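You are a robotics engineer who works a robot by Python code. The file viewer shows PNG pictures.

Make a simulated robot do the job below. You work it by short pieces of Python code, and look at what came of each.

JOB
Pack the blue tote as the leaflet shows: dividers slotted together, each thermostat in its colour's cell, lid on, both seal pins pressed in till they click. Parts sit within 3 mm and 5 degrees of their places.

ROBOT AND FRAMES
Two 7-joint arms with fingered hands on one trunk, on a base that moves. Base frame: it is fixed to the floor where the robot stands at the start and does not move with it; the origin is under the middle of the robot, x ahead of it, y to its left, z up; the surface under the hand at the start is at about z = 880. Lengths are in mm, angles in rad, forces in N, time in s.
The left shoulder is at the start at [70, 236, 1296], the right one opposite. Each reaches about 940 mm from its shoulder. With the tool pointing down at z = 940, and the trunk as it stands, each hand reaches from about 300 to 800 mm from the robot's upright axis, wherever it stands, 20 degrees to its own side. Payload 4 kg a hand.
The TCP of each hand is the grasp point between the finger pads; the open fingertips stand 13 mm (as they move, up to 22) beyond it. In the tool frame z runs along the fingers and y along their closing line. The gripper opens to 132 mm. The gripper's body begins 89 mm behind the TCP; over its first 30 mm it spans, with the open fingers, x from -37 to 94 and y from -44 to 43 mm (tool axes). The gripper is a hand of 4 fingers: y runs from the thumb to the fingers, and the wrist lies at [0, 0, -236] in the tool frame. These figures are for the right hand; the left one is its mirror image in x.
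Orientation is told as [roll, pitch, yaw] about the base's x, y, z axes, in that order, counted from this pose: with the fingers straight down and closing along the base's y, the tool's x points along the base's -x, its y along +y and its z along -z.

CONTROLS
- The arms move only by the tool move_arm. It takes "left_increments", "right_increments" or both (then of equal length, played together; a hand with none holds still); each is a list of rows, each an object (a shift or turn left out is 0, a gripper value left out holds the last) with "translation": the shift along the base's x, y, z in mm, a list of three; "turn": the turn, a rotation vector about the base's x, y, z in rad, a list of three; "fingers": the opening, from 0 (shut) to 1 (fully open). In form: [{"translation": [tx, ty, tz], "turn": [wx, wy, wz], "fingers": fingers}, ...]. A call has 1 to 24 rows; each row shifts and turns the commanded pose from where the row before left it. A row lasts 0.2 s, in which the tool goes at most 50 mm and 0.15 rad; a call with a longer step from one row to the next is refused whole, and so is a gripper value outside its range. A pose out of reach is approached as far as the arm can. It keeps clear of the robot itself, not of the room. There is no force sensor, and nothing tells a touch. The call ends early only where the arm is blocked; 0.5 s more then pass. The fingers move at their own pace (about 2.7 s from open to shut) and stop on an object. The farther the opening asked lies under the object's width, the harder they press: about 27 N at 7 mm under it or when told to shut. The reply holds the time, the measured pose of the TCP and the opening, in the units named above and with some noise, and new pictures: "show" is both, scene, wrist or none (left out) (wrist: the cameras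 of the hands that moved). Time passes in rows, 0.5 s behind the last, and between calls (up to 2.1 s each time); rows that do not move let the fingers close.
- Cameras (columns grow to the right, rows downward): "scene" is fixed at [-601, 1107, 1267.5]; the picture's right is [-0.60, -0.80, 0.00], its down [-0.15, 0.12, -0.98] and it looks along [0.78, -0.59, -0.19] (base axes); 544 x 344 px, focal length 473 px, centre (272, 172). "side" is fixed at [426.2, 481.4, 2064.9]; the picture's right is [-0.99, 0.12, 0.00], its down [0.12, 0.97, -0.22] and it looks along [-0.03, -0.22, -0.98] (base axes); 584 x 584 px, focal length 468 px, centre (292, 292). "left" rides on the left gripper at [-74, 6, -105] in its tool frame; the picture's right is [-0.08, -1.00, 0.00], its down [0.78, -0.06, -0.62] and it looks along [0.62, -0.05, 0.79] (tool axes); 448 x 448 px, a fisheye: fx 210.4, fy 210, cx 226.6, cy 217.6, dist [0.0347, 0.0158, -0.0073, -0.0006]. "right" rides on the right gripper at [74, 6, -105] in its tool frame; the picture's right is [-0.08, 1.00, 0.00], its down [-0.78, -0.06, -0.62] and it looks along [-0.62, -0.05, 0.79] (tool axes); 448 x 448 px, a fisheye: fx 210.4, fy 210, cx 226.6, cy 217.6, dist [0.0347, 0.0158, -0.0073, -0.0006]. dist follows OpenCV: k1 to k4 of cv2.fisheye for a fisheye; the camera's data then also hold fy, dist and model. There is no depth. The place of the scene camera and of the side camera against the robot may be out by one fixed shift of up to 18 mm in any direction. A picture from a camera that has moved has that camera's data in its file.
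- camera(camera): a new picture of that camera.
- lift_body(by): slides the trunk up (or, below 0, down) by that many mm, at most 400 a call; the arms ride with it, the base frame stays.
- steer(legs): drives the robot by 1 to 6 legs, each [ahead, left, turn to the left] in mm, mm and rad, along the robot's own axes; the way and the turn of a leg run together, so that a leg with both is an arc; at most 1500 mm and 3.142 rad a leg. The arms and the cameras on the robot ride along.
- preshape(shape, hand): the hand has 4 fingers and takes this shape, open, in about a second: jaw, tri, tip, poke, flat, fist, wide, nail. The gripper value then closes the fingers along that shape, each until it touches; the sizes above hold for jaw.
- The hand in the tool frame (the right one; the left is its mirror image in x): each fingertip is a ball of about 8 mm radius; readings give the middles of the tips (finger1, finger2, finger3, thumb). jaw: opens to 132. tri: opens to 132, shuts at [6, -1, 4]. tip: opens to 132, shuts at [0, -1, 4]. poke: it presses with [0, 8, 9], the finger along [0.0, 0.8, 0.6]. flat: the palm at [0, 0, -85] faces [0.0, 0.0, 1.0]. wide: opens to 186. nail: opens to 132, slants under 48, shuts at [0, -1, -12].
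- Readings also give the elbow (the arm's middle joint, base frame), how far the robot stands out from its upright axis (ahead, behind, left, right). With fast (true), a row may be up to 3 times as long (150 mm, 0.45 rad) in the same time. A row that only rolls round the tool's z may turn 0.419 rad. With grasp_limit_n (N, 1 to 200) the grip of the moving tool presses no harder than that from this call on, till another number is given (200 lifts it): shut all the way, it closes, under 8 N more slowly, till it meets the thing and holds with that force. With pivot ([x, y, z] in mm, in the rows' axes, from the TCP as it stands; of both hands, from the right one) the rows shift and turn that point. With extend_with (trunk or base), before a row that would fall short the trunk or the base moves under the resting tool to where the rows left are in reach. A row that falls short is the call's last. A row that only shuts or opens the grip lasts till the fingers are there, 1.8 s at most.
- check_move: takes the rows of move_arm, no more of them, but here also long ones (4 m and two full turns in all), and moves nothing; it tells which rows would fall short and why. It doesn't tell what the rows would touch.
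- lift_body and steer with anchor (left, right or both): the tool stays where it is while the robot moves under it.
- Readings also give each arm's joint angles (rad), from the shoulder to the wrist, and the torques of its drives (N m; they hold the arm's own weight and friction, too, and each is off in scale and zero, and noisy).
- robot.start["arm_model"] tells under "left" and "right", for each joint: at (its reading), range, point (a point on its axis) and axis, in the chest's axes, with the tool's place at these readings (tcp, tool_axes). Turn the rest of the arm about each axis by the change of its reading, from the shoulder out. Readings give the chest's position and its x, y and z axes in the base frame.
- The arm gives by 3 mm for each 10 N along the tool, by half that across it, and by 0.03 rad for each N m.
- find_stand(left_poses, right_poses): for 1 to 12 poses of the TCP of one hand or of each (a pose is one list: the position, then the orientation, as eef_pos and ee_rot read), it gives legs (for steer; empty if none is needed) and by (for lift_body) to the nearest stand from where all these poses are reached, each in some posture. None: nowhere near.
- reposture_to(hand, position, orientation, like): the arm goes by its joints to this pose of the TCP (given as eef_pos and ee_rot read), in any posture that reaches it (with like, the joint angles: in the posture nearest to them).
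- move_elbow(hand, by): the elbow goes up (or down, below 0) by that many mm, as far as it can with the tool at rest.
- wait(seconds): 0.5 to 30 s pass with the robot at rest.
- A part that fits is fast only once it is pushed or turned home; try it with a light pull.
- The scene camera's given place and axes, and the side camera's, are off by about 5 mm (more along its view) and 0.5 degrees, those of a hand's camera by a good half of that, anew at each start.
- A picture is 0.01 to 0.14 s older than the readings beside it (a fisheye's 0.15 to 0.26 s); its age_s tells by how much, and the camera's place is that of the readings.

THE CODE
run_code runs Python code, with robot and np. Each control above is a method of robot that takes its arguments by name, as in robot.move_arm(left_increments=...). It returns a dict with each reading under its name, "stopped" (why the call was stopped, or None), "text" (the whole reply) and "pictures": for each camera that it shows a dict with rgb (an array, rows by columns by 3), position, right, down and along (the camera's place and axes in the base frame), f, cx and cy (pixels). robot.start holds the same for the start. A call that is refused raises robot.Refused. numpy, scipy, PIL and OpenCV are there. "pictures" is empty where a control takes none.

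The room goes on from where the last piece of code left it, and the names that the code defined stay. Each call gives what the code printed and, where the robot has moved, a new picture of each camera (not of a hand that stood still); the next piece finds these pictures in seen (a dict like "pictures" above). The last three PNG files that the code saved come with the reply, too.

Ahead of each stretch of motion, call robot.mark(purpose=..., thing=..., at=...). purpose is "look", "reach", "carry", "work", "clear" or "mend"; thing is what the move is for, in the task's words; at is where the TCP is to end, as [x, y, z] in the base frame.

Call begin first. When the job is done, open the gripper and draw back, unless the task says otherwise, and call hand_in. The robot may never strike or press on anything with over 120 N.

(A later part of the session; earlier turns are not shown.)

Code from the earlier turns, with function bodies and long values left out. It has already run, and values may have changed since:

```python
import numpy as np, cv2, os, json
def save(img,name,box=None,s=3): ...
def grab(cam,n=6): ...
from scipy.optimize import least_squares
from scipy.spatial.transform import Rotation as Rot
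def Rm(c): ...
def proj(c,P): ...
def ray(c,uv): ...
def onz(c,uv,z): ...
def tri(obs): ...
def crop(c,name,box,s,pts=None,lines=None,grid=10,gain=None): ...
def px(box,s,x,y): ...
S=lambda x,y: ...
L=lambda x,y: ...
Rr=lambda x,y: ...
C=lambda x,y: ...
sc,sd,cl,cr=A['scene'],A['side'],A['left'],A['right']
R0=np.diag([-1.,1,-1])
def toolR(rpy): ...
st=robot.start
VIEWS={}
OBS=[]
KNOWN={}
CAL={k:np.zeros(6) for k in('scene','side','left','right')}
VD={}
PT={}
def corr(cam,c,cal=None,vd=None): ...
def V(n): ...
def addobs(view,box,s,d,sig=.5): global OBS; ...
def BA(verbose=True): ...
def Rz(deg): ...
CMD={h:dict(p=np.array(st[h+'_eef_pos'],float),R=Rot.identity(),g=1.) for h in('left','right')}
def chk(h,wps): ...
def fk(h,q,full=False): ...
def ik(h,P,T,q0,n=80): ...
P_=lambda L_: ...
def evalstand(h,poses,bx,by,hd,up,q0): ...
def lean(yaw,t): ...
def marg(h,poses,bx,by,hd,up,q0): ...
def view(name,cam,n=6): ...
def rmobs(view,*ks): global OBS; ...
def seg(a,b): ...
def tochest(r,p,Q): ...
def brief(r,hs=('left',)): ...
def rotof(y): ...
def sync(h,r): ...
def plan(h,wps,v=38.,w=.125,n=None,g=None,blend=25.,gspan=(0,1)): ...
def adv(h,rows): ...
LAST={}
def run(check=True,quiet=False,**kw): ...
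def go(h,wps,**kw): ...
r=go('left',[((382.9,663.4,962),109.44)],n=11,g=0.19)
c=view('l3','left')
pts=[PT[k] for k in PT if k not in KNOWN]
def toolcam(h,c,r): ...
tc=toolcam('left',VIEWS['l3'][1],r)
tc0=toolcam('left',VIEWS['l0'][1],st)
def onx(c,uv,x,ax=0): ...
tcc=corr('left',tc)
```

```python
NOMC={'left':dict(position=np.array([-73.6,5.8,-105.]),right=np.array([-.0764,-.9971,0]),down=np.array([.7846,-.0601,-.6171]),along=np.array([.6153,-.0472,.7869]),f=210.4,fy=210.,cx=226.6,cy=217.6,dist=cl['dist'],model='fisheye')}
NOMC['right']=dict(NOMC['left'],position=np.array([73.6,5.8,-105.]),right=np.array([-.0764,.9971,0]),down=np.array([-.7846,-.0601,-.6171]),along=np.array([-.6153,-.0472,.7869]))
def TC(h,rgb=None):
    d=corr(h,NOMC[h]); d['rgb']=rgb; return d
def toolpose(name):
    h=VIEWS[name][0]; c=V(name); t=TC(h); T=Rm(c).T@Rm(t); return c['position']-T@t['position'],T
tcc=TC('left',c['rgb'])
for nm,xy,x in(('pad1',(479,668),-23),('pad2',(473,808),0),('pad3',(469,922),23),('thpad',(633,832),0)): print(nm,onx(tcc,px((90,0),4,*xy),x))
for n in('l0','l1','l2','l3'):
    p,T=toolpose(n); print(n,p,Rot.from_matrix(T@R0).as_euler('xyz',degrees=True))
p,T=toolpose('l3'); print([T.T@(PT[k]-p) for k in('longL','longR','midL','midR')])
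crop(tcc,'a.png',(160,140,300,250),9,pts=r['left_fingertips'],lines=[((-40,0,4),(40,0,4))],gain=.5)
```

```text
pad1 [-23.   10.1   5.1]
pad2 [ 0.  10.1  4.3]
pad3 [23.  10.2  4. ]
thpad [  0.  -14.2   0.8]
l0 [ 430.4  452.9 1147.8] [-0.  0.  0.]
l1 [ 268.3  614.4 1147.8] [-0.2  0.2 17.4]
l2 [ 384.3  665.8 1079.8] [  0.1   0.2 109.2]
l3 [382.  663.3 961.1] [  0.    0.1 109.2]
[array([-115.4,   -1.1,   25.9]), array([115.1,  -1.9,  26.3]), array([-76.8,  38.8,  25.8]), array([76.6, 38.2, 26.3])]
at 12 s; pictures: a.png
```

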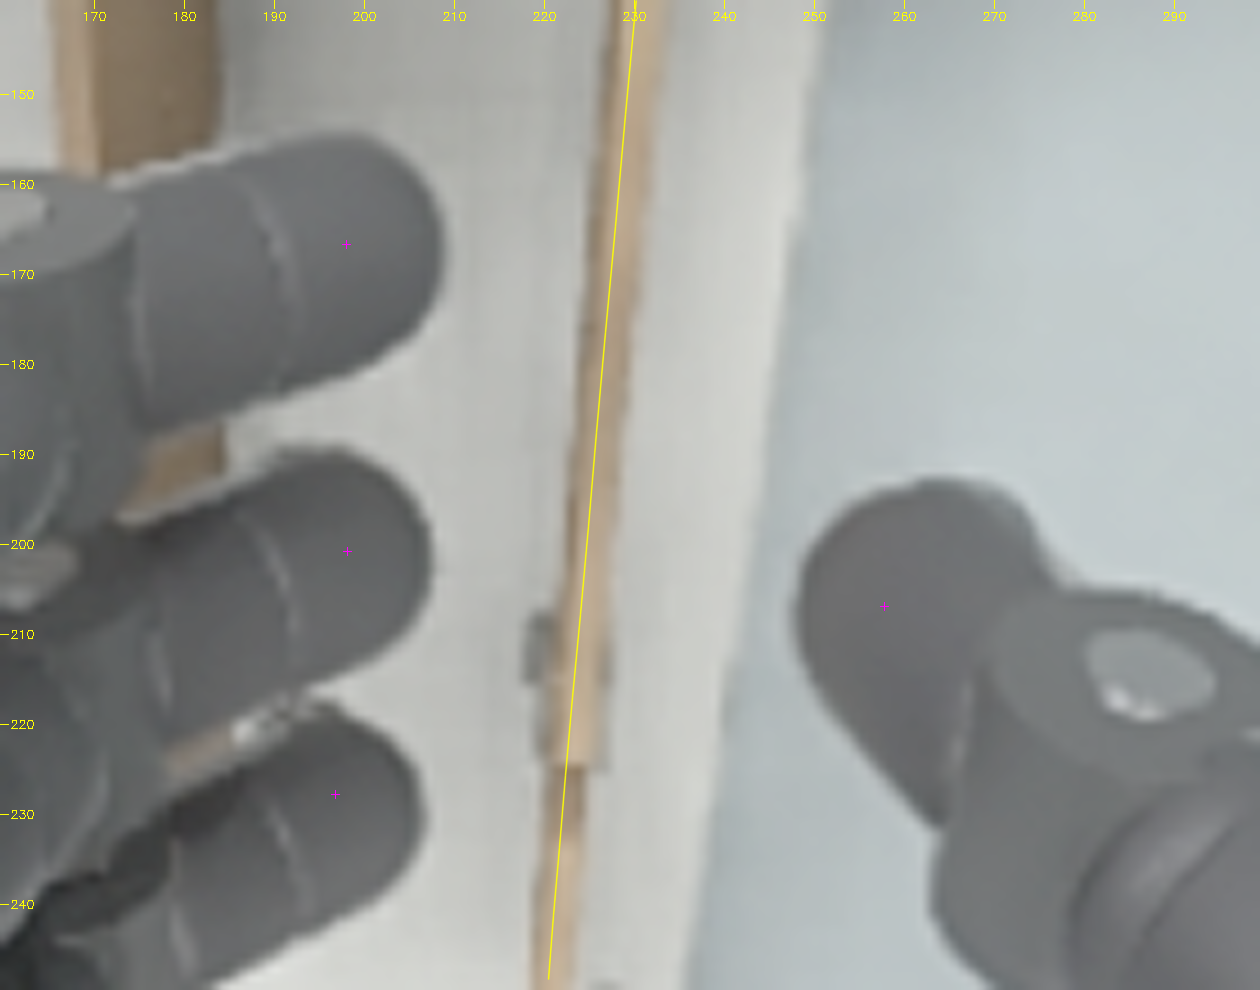

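```python
rows=plan('left',[((383.4,663.7,928),109.5)],n=4,g=.11)
r=run(left=rows+[dict(),dict(fingers=0.)])
c=view('l4','left',4)
crop(c,'a.png',(140,0,320,300),4,pts=[PT[k] for k in PT if k not in KNOWN],gain=.6)
crop(grab('scene',4),'b.png',(110,170,250,270),8,gain=.7)
```

```text
left cmd [383.4 663.7 928. ] err [-1.2 -1.5 -0.6] mrad [-1.3  0.6 -5.1] open 0.1 stopped None
t 15.3 stopped None
left [382.2, 662.2, 927.4] [0.06, 0.06, 109.21] open 0.1 q [1.847, 0.965, -2.215, 1.4, -1.183, 0.222, -1.11] 
  tq [27.04, -6.74, 13.88, -2.52, 0.24, -0.13, 0.08] tips [[-22.9, 5.6, 5.2], [-0.5, 5.9, 4.9], [23.3, 5.9, 4.6], [0.2, -9.0, 2.6]] chest [-4.0, 56.3, 1298.4]
at 15 s; pictures: scene, left, side, a.png, b.png
```

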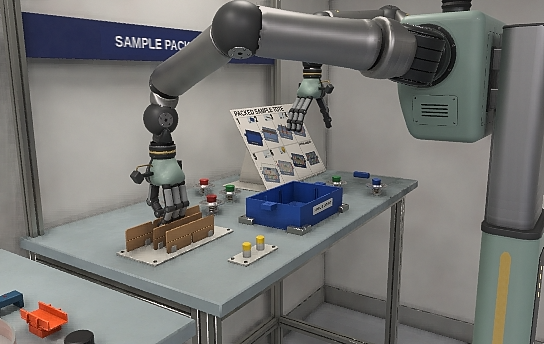

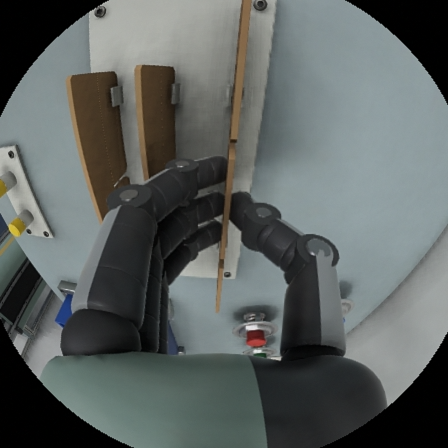

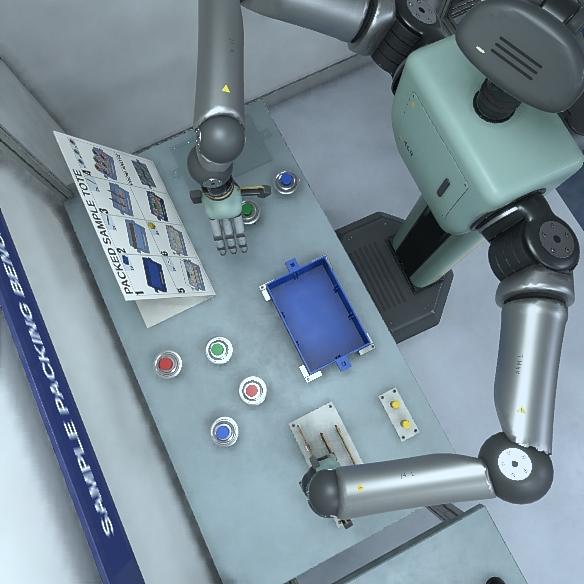

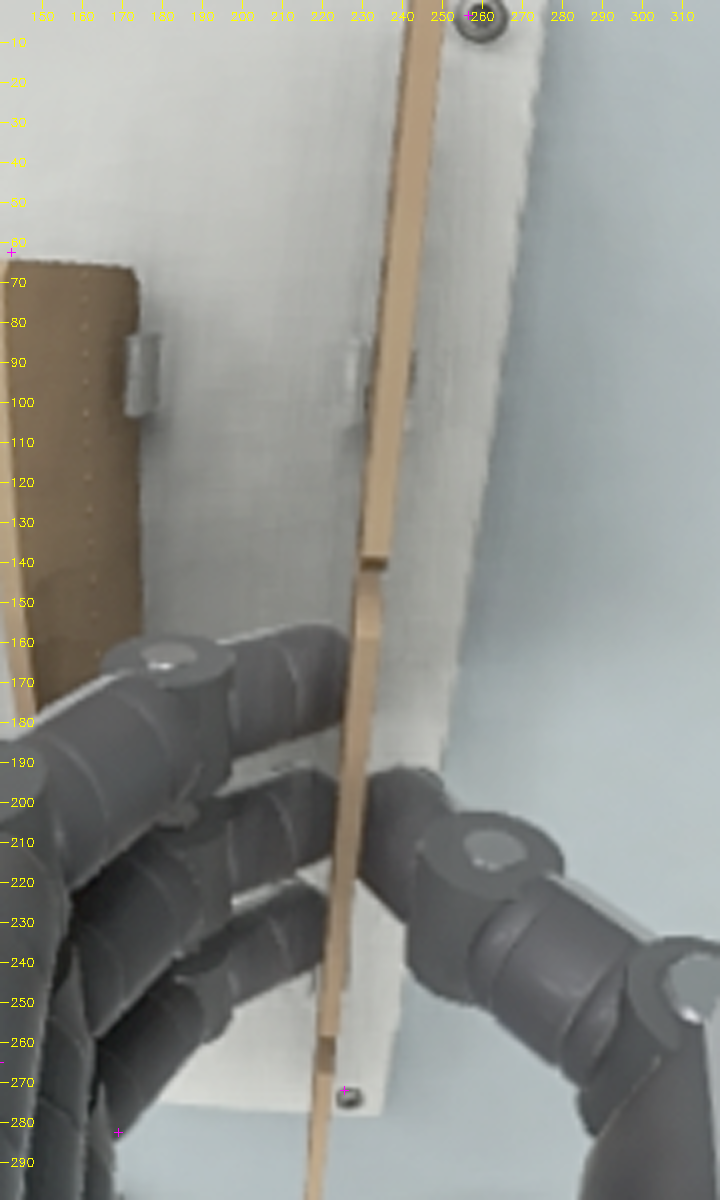

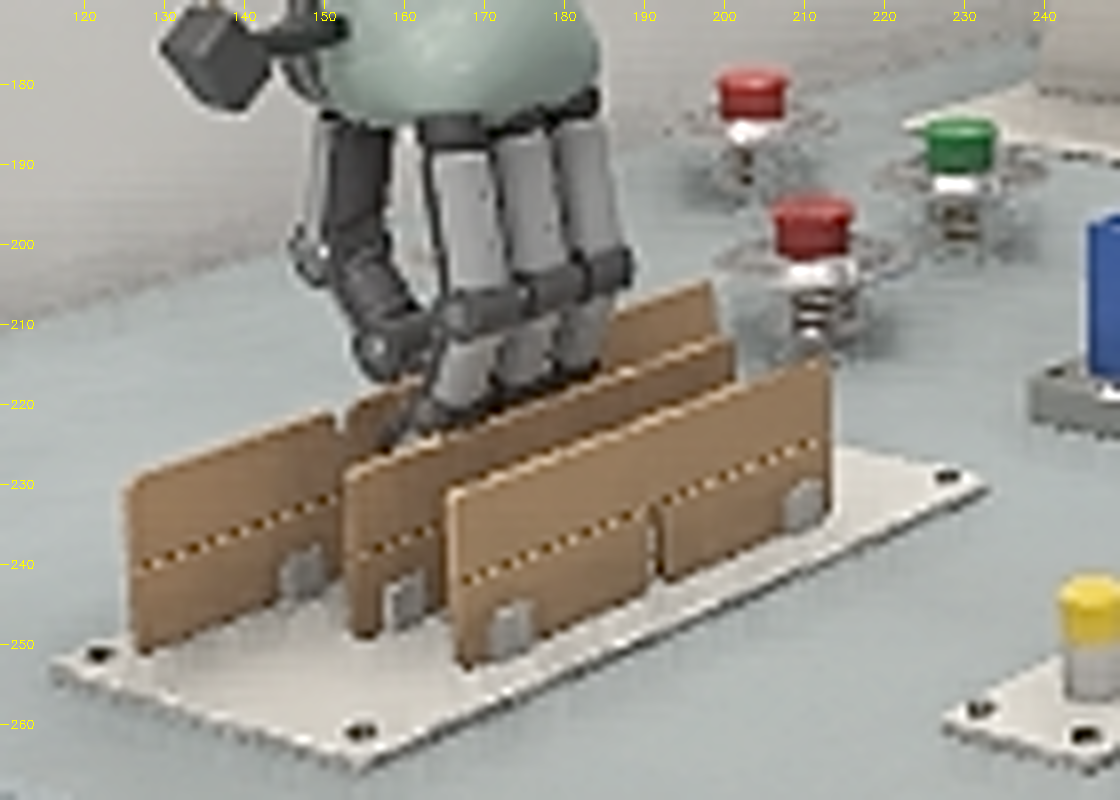

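```python
robot.mark(purpose='carry',thing='long divider',at=[341.6,300.2,928])
r=go('left',[((383.4,663.7,1005),109.5),((341.6,300.2,1005),109.6),((341.6,300.2,998),109.6)],v=32,blend=25)
c=view('l5','left',6); sc5=view('sc5','scene',6)
pts=[PT[k] for k in PT if k not in KNOWN]
crop(c,'a.png',(90,0,370,340),4,pts=pts,gain=.6)
crop(sc5,'b.png',(230,130,360,245),9,gain=.7)
```

```text
left cmd [341.6 300.2 998. ] err [ 0.6 -0.4 -1.3] mrad [2.5 2.  3.1] open 0.0 stopped None
t 19.6 stopped None
left [342.2, 299.8, 996.7] [0.06, -0.17, 109.78] open 0.0 q [1.983, 0.552, -2.002, 2.227, -1.201, 0.15, 0.096] 
  tq [23.05, -2.66, 11.49, -1.58, -0.1, -0.08, 0.07] tips [[-23.3, -2.1, 3.2], [-1.0, 8.6, 7.7], [22.7, -2.1, 2.4], [-0.5, 0.9, 0.1]] chest [-3.8, 55.3, 1295.3]
at 22 s; pictures: scene, left, side, a.png, b.png
```

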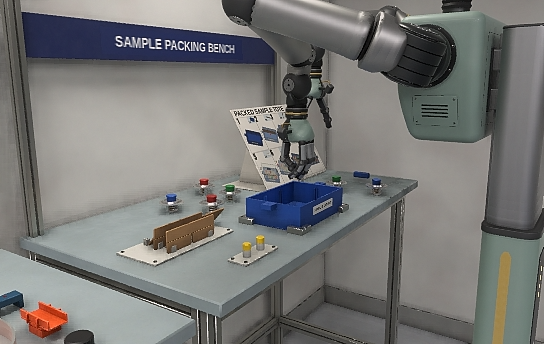

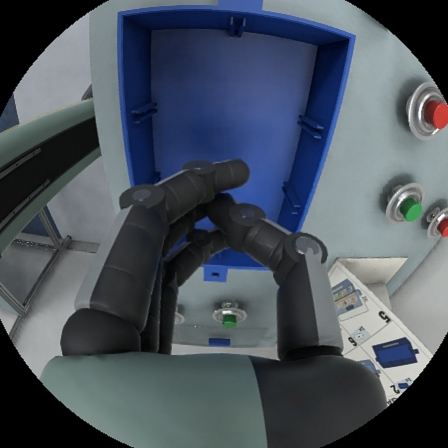

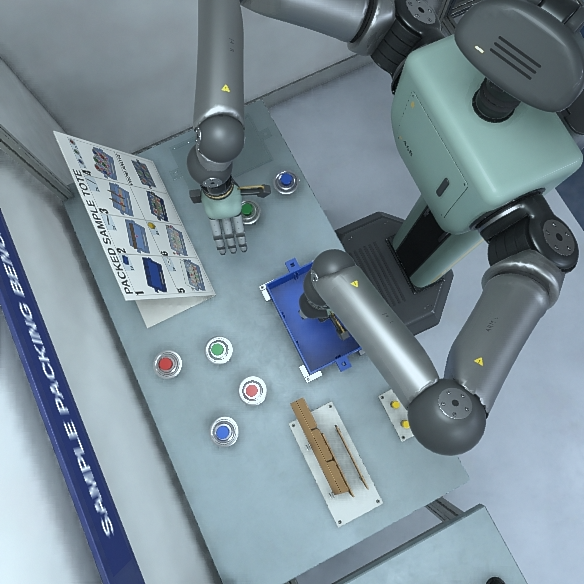

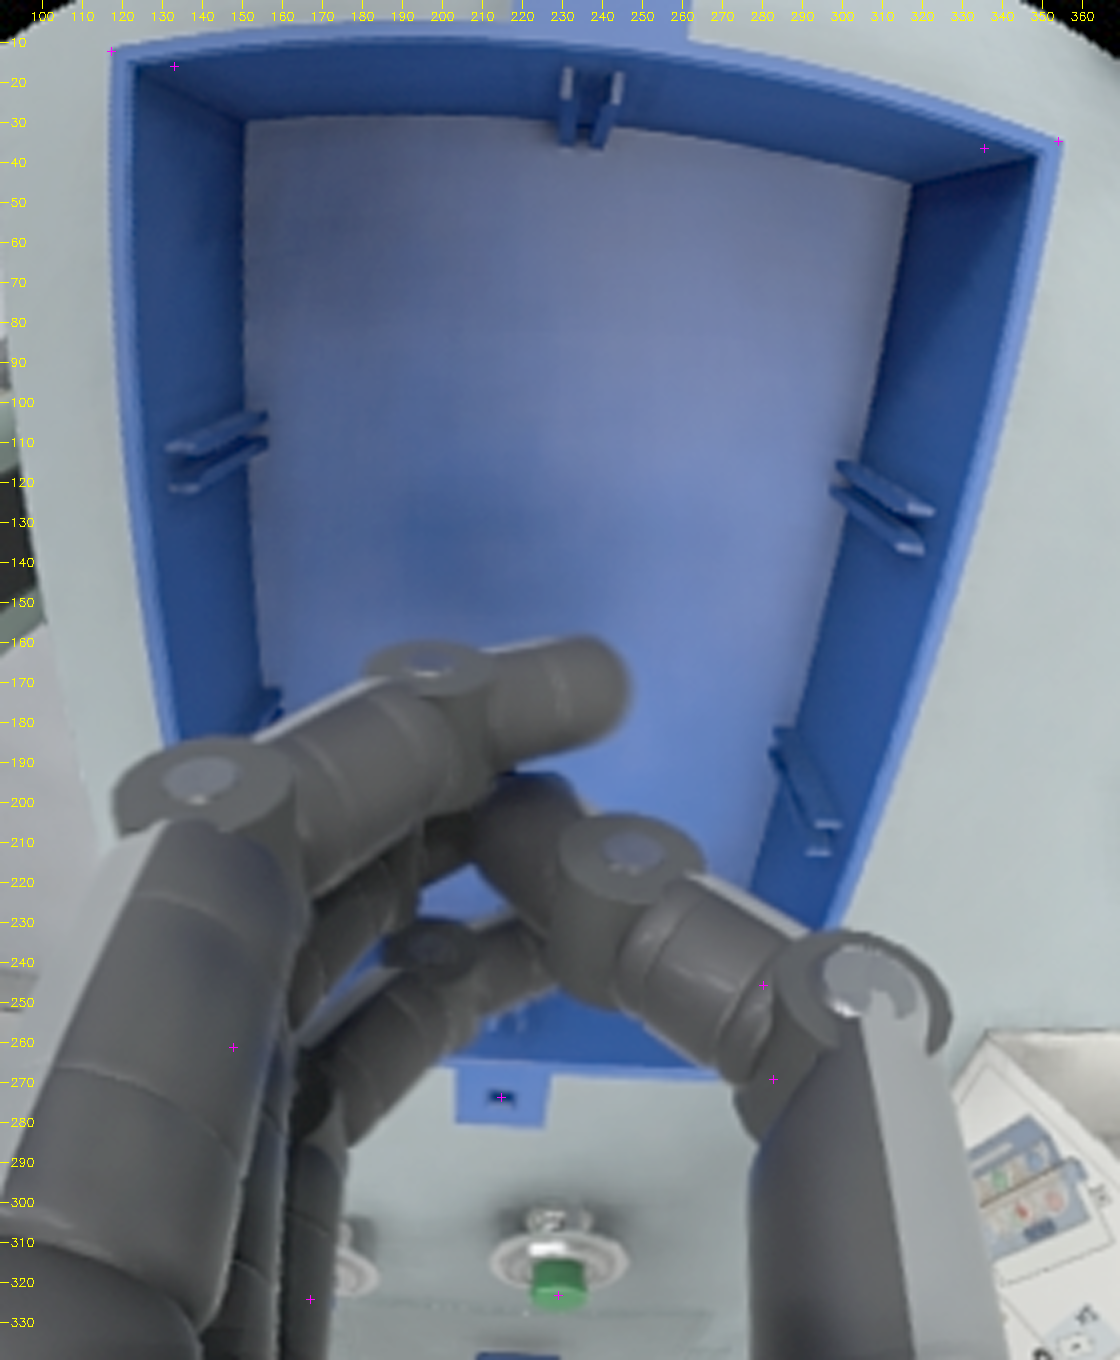

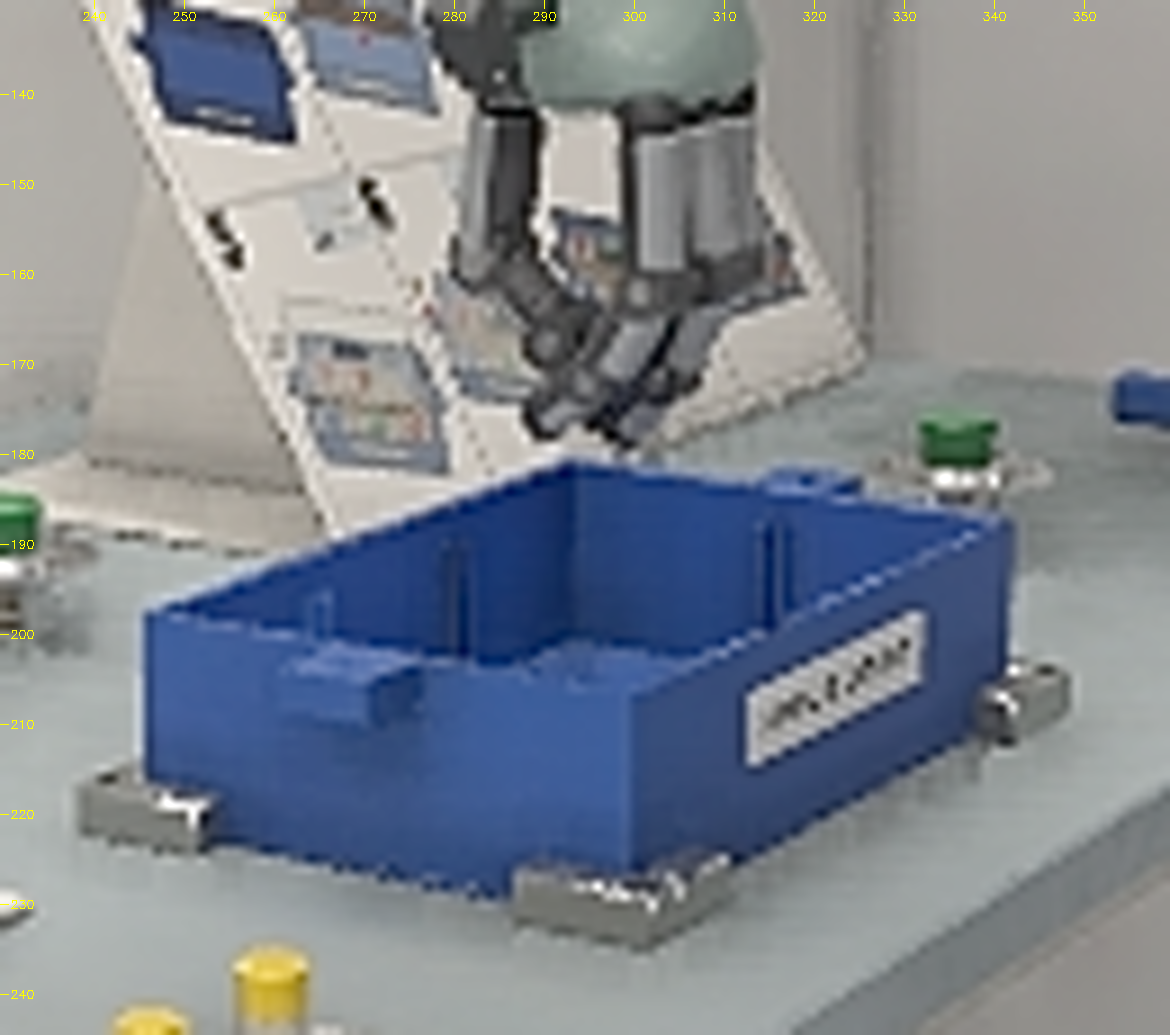

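```python
sd5=view('sd5','side',10); sc5=view('sc5','scene',10)
crop(sd5,'a.png',(275,385,395,530),8,pts=pts,gain=.8)
crop(sc5,'b.png',(110,190,245,272),11,gain=.7,pts=pts)
crop(c,'c.png',(110,0,360,130),6,gain=.6,pts=pts)
```

```text
at 28 s; pictures: a.png, b.png, c.png
```

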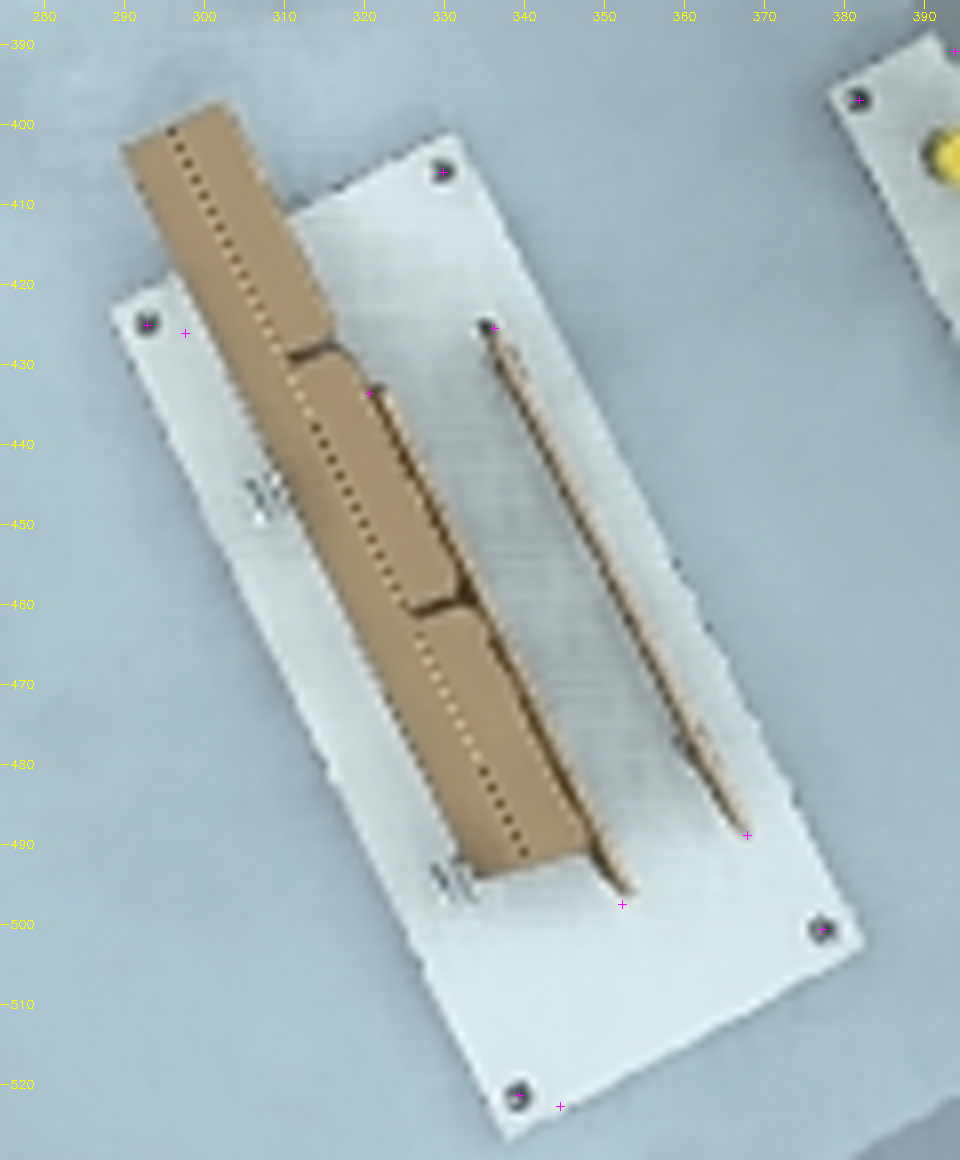

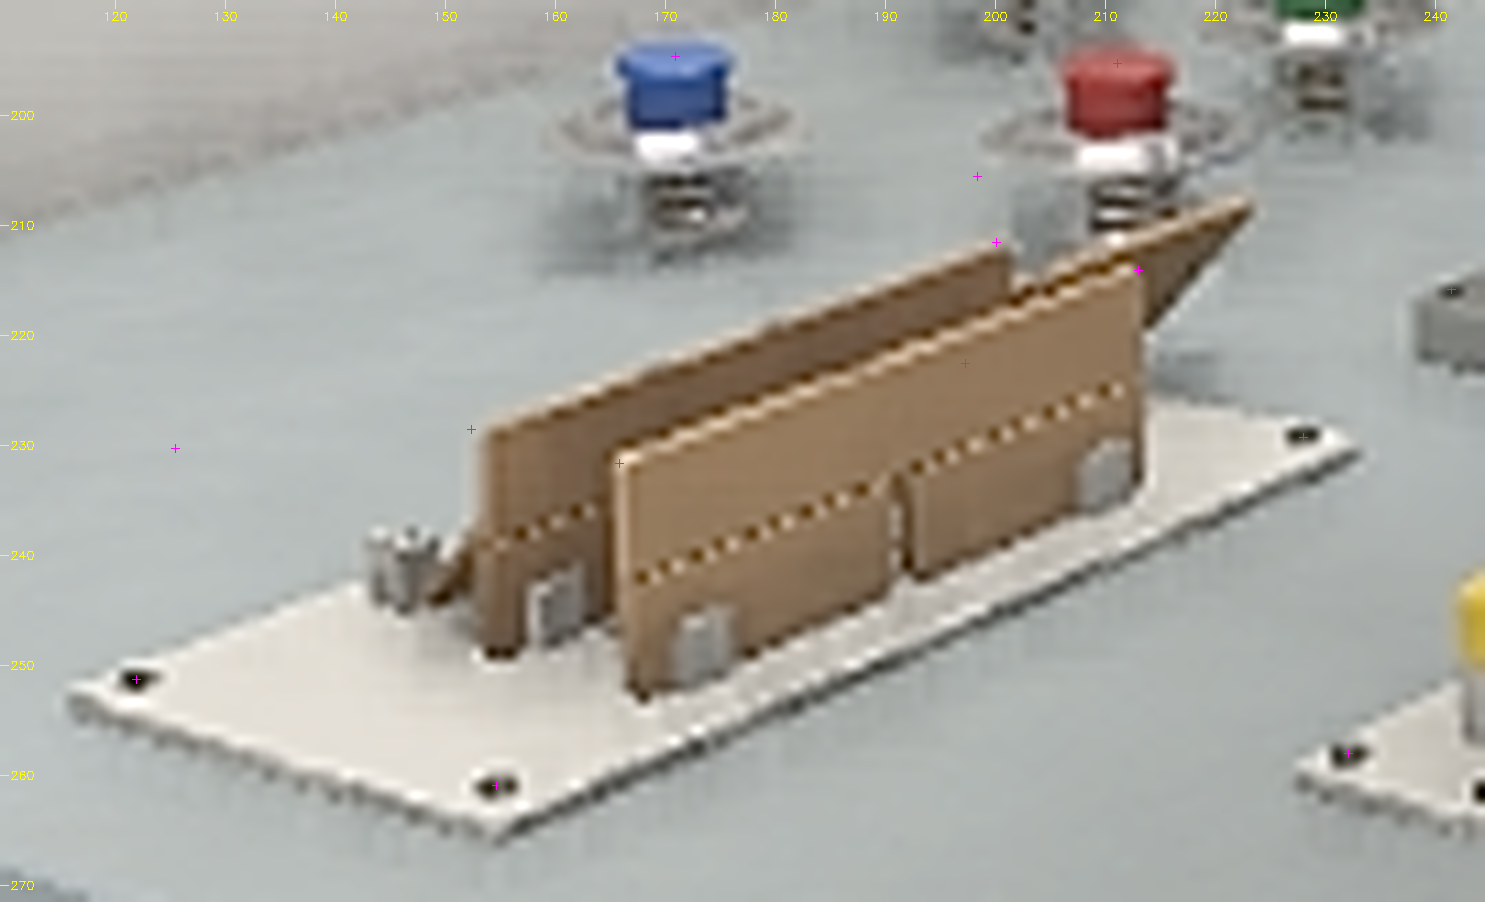

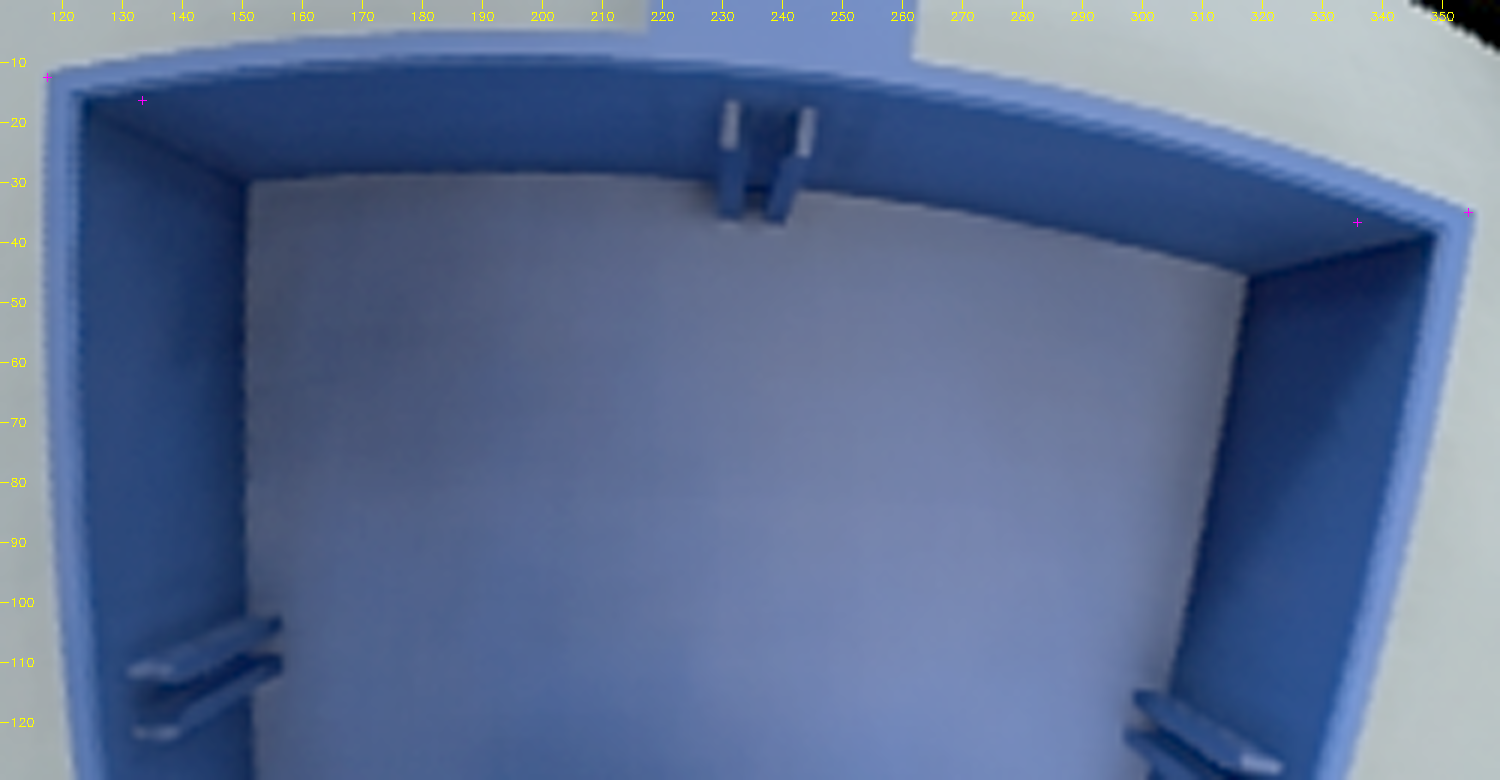

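```python
addobs('l5',(90,0),4,dict(toteNL=(110,47),toteFL=(1063,141),holeR=(501,1098),greenR=(558,1297)))
BA(False); print(CAL['left'],VD['l5'])
HD=19.42; B=Rz(HD).as_matrix()
def uv(P): return np.asarray(P,float)@B
def xy(u,v,z): return B@np.array([u,v,z],float)
for k in PT:
    if k not in KNOWN: print(k,uv(PT[k]),end='; ')
print()
sd5=V('sd5'); sc5=V('sc5')
S5=lambda x,y:px((275,385),8,x,y); C5=lambda x,y:px((110,190),11,x,y)
def plateP(x,loc):  # loc: (normal(+ away from robot), along v, up from mid)
    R=Rot.from_euler('z',x[3],degrees=True)*Rot.from_euler('x',x[5],degrees=True)*Rot.from_euler('y',-x[4],degrees=True)
    return (R.apply(np.array(loc,float))+x[:3])@B.T
ob=[(sd5,(1.5,-115.2,-24),S5(121,150)),(sd5,(0,-115.2,24),S5(227,99)),(sd5,(1.5,115.2,-24),S5(476,880)),(sd5,(1.5,115.2,24),S5(590,848)),(sd5,(1.5,-39,0),S5(290,358)),(sd5,(1.5,39,0),S5(412,612)),(sc5,(0,-115.2,24),C5(1252,203)),(sc5,(-1.5,115.2,-24),C5(432,604))]
f=lambda x:np.concatenate([proj(c_,plateP(x,l))-u for c_,l,u in ob]+[[(plateP(x,(-1.5,115,-24))[2]-887.5)/1,(plateP(x,(-1.5,-55,-24))[2]-887.5)/1]])
s=least_squares(f,[560,437,905,0,45,0]); XP=s.x; print(np.round(XP,2).tolist(),s.fun)
for l in((0,-115,24),(0,115,24),(0,-115,-24),(0,115,-24),(0,-39,24)): print(l,uv(plateP(XP,l)))
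print('mid top now',uv(onz(sd5,S5(632,893),935)),uv(onz(sd5,S5(382,385),935)),uv(tri([(sd5,S5(632,893)),(sc5,C5(484,430))])[0]))
```

```text
[ 1.3 -0.3  3.4  0.1  0.5 -4. ] [-0.  -0.1 -0.2  0.1  0.2  0.3]
toteFL [503.6 290.5 946.6]; toteFR [502.8  49.2 947.1]; toteNR [341.1  47.8 946.9]; toteNL [340.7 290.2 947.1]; holeL [422.1 304.5 946.8]; holeR [421.8  34.7 946.9]; clFL [511.5 297.7 897.8]; clFR [511.   40.6 898.1]; blueL [744.3 317.4 927.1]; redN [643.4 262.1 927.2]; greenL [675.4 137.7 927.3]; greenR [ 457.3 -157.8  927.1]; blueR [ 329.9 -186.2  927.2]; pinA [352.9 444.4 914.7]; pinB [353.  494.1 914.5]; longL [582.2 613.8 935.1]; rkFR [592.2 379.1 887.4]; rkNR [492.1 379.2 887.4]; rkFL [592.3 618.5 887.3]; ppFL [369.4 521.1 887.3]; ppFR [368.9 417.1 886.9]; ppNR [335.5 417.4 887.2]; rkNL [492.7 618.6 887.3]; ppNL [335.5 521.  887.2]; midL [542.2 575.3 935.3]; nearL [502.3 575.  935.5]; redF [801.2 113.  927.3]; longR [582.2 383.5 935.1]; midR [542.3 422.1 935.1]; nearR [502.  422.1 935.2]; clNL [334.5 297.1 904.4]; 
[558.37, 445.42, 905.82, 0.08, 43.82, 0.1] [ 0.2  0.2 -0.2  0.1  0.1 -0.3  0.1 -0.2 -0.3  0.7 -0.2  0.   0.9 -0.3
 -0.4  0.3  0.2 -0.1]
(0, -115, 24) [541.9 330.4 922.9]
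(0, 115, 24) [541.6 560.4 923.3]
(0, -115, -24) [575.1 330.5 888.3]
(0, 115, -24) [574.8 560.5 888.7]
(0, -39, 24) [541.8 406.4 923.1]
mid top now [538.3 574.2 935. ] [538.1 421.6 935. ] [538.7 574.4 935.4]
at 28 s; pictures: none, as the robot has not moved
```

```python
def ori(yaw=90,tilt=0,pitch=0): # bench frame: tilt>0 points the fingers away from the robot; pitch about the bench's u axis
    return Rz(HD)*Rot.from_euler('x',pitch,degrees=True)*Rot.from_euler('y',-tilt,degrees=True)*Rz(yaw)
def tcp_for(P,Q,off): return np.array(P,float)-Q.as_matrix()@R0@np.array(off,float)
PIN=np.array([0,-1.8,3.7])
Qg=ori(90,34); dv=377-XP[1]
Pg=tcp_for(plateP(XP,(2.5,dv,4)),Qg,PIN); Ppre=tcp_for(plateP(XP,(2.5,dv,4+50)),Qg,PIN)
print(uv(Pg),uv(Ppre))
print(robot.check_move(left_increments=plan('left',[(xy(485,377,995),Qg),(Ppre,Qg),(Pg,Qg)]))['text'])
robot.mark(purpose='mend',thing='long divider',at=Pg.tolist())
r=go('left',[(xy(485,377,995),Qg),(Ppre,Qg)],g=20/132,v=30,blend=20)
c=view('l6','left',6); sc6=view('sc6','scene',6)
def plate_lines(x,L=115.2):
    cs=[(-L,-24),(L,-24),(L,24),(-L,24)]
    return [(plateP(x,(1.5,*cs[i])),plateP(x,(1.5,*cs[(i+1)%4]))) for i in range(4)]
crop(c,'a.png',(60,0,400,330),4,pts=[PT[k] for k in PT if k not in KNOWN],lines=plate_lines(XP),gain=.6)
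crop(sc6,'b.png',(140,130,300,260),8,gain=.7)
```

```text
[553.9 377.  912.4] [519.3 376.9 948.5]
every row is in reach
left fingertips at the last pose, as now bent (base frame): [[394.0, 563.0, 913.0], [394.0, 539.0, 900.0], [409.0, 520.0, 913.0], [396.0, 539.0, 912.0]]
left cmd [364.5 528.1 948.5] err [ 1.3 -0.2 -0.6] mrad [ 1.1 -0.2  0.3] open 19.5 stopped None
t 33.7 stopped None
left [365.8, 527.9, 947.9] [-34.03, -0.06, 109.43] open 19.5 q [1.834, 1.346, -2.18, 2.29, -0.836, -0.637, -0.815] 
  tq [15.21, -5.67, 12.69, -0.3, 0.43, -0.48, 0.14] tips [[-23.0, 17.5, 5.0], [-0.2, 17.7, 5.3], [23.0, 17.5, 5.1], [-0.1, -19.2, 3.4]] chest [-4.5, 56.7, 1296.0]
at 34 s; pictures: scene, left, side, a.png, b.png
```

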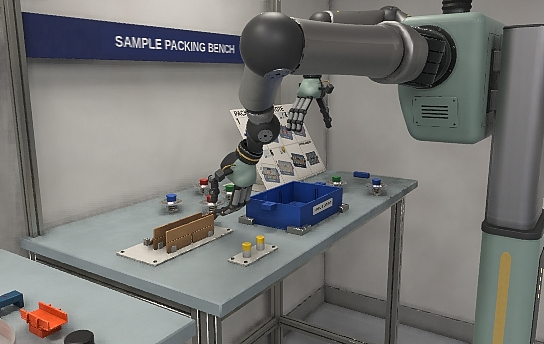

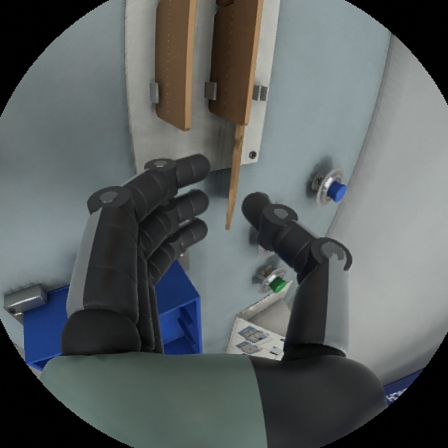

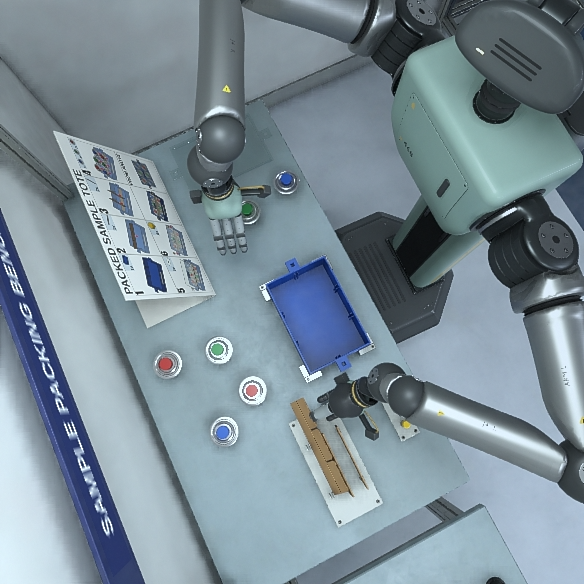

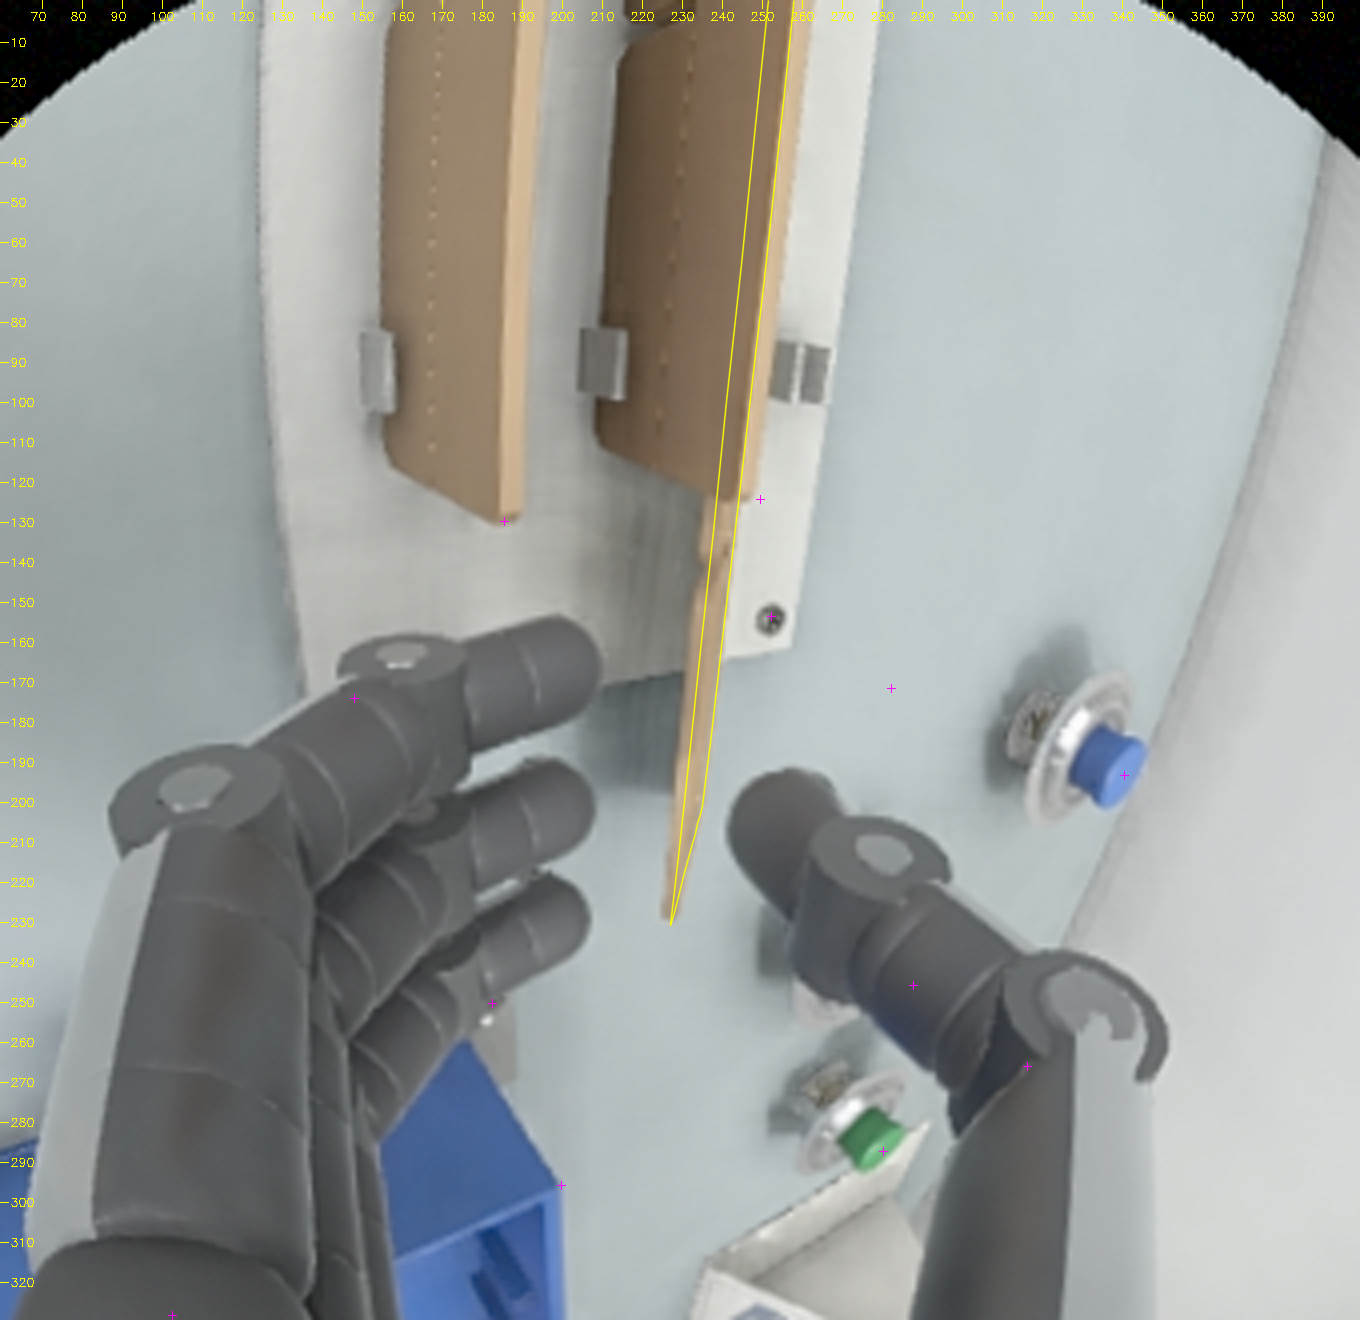

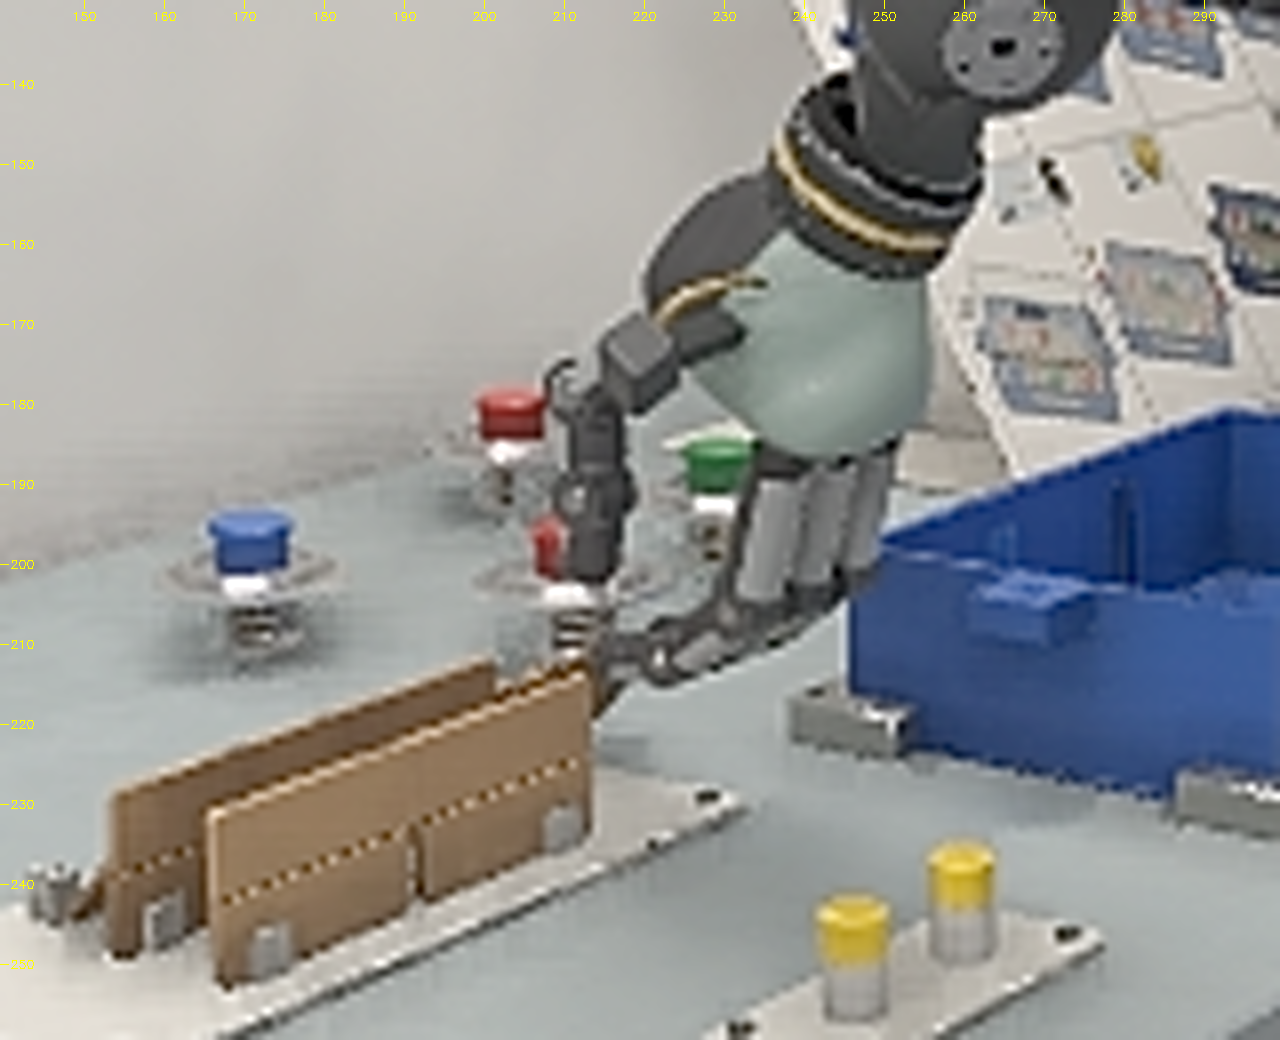

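```python
rows=plan('left',[(Pg,Qg)],n=5)
r=run(left=rows+[dict(),dict(fingers=1.0/132)],grasp_limit_n=6)
c=view('l7','left',6); sc7=view('sc7','scene',6); sd7=view('sd7','side',4)
crop(c,'a.png',(110,0,350,300),4,pts=[PT[k] for k in PT if k not in KNOWN],lines=plate_lines(XP),gain=.6)
crop(sc7,'b.png',(140,150,280,260),8,gain=.7)
crop(sd7,'c.png',(275,375,395,530),6,lines=plate_lines(XP),gain=.8)
```

```text
left cmd [397.1 539.7 912.4] err [ 0.6 -0.  -1. ] mrad [ 1.1 -0.2  0.3] open 0.0 stopped None
t 36.4 stopped None
left [397.7, 539.7, 911.4] [-34.03, -0.06, 109.43] open 0.0 q [1.641, 1.257, -2.096, 2.131, -0.689, -0.637, -0.916] 
  tq [17.66, -3.55, 13.02, -0.17, 0.64, -0.38, 0.08] tips [[-23.4, 6.4, 6.2], [-0.4, 8.5, 5.3], [22.7, 7.2, 6.2], [0.3, -11.2, 4.2]] chest [-5.0, 57.1, 1299.3]
at 36 s; pictures: scene, left, side, a.png, b.png, c.png
```

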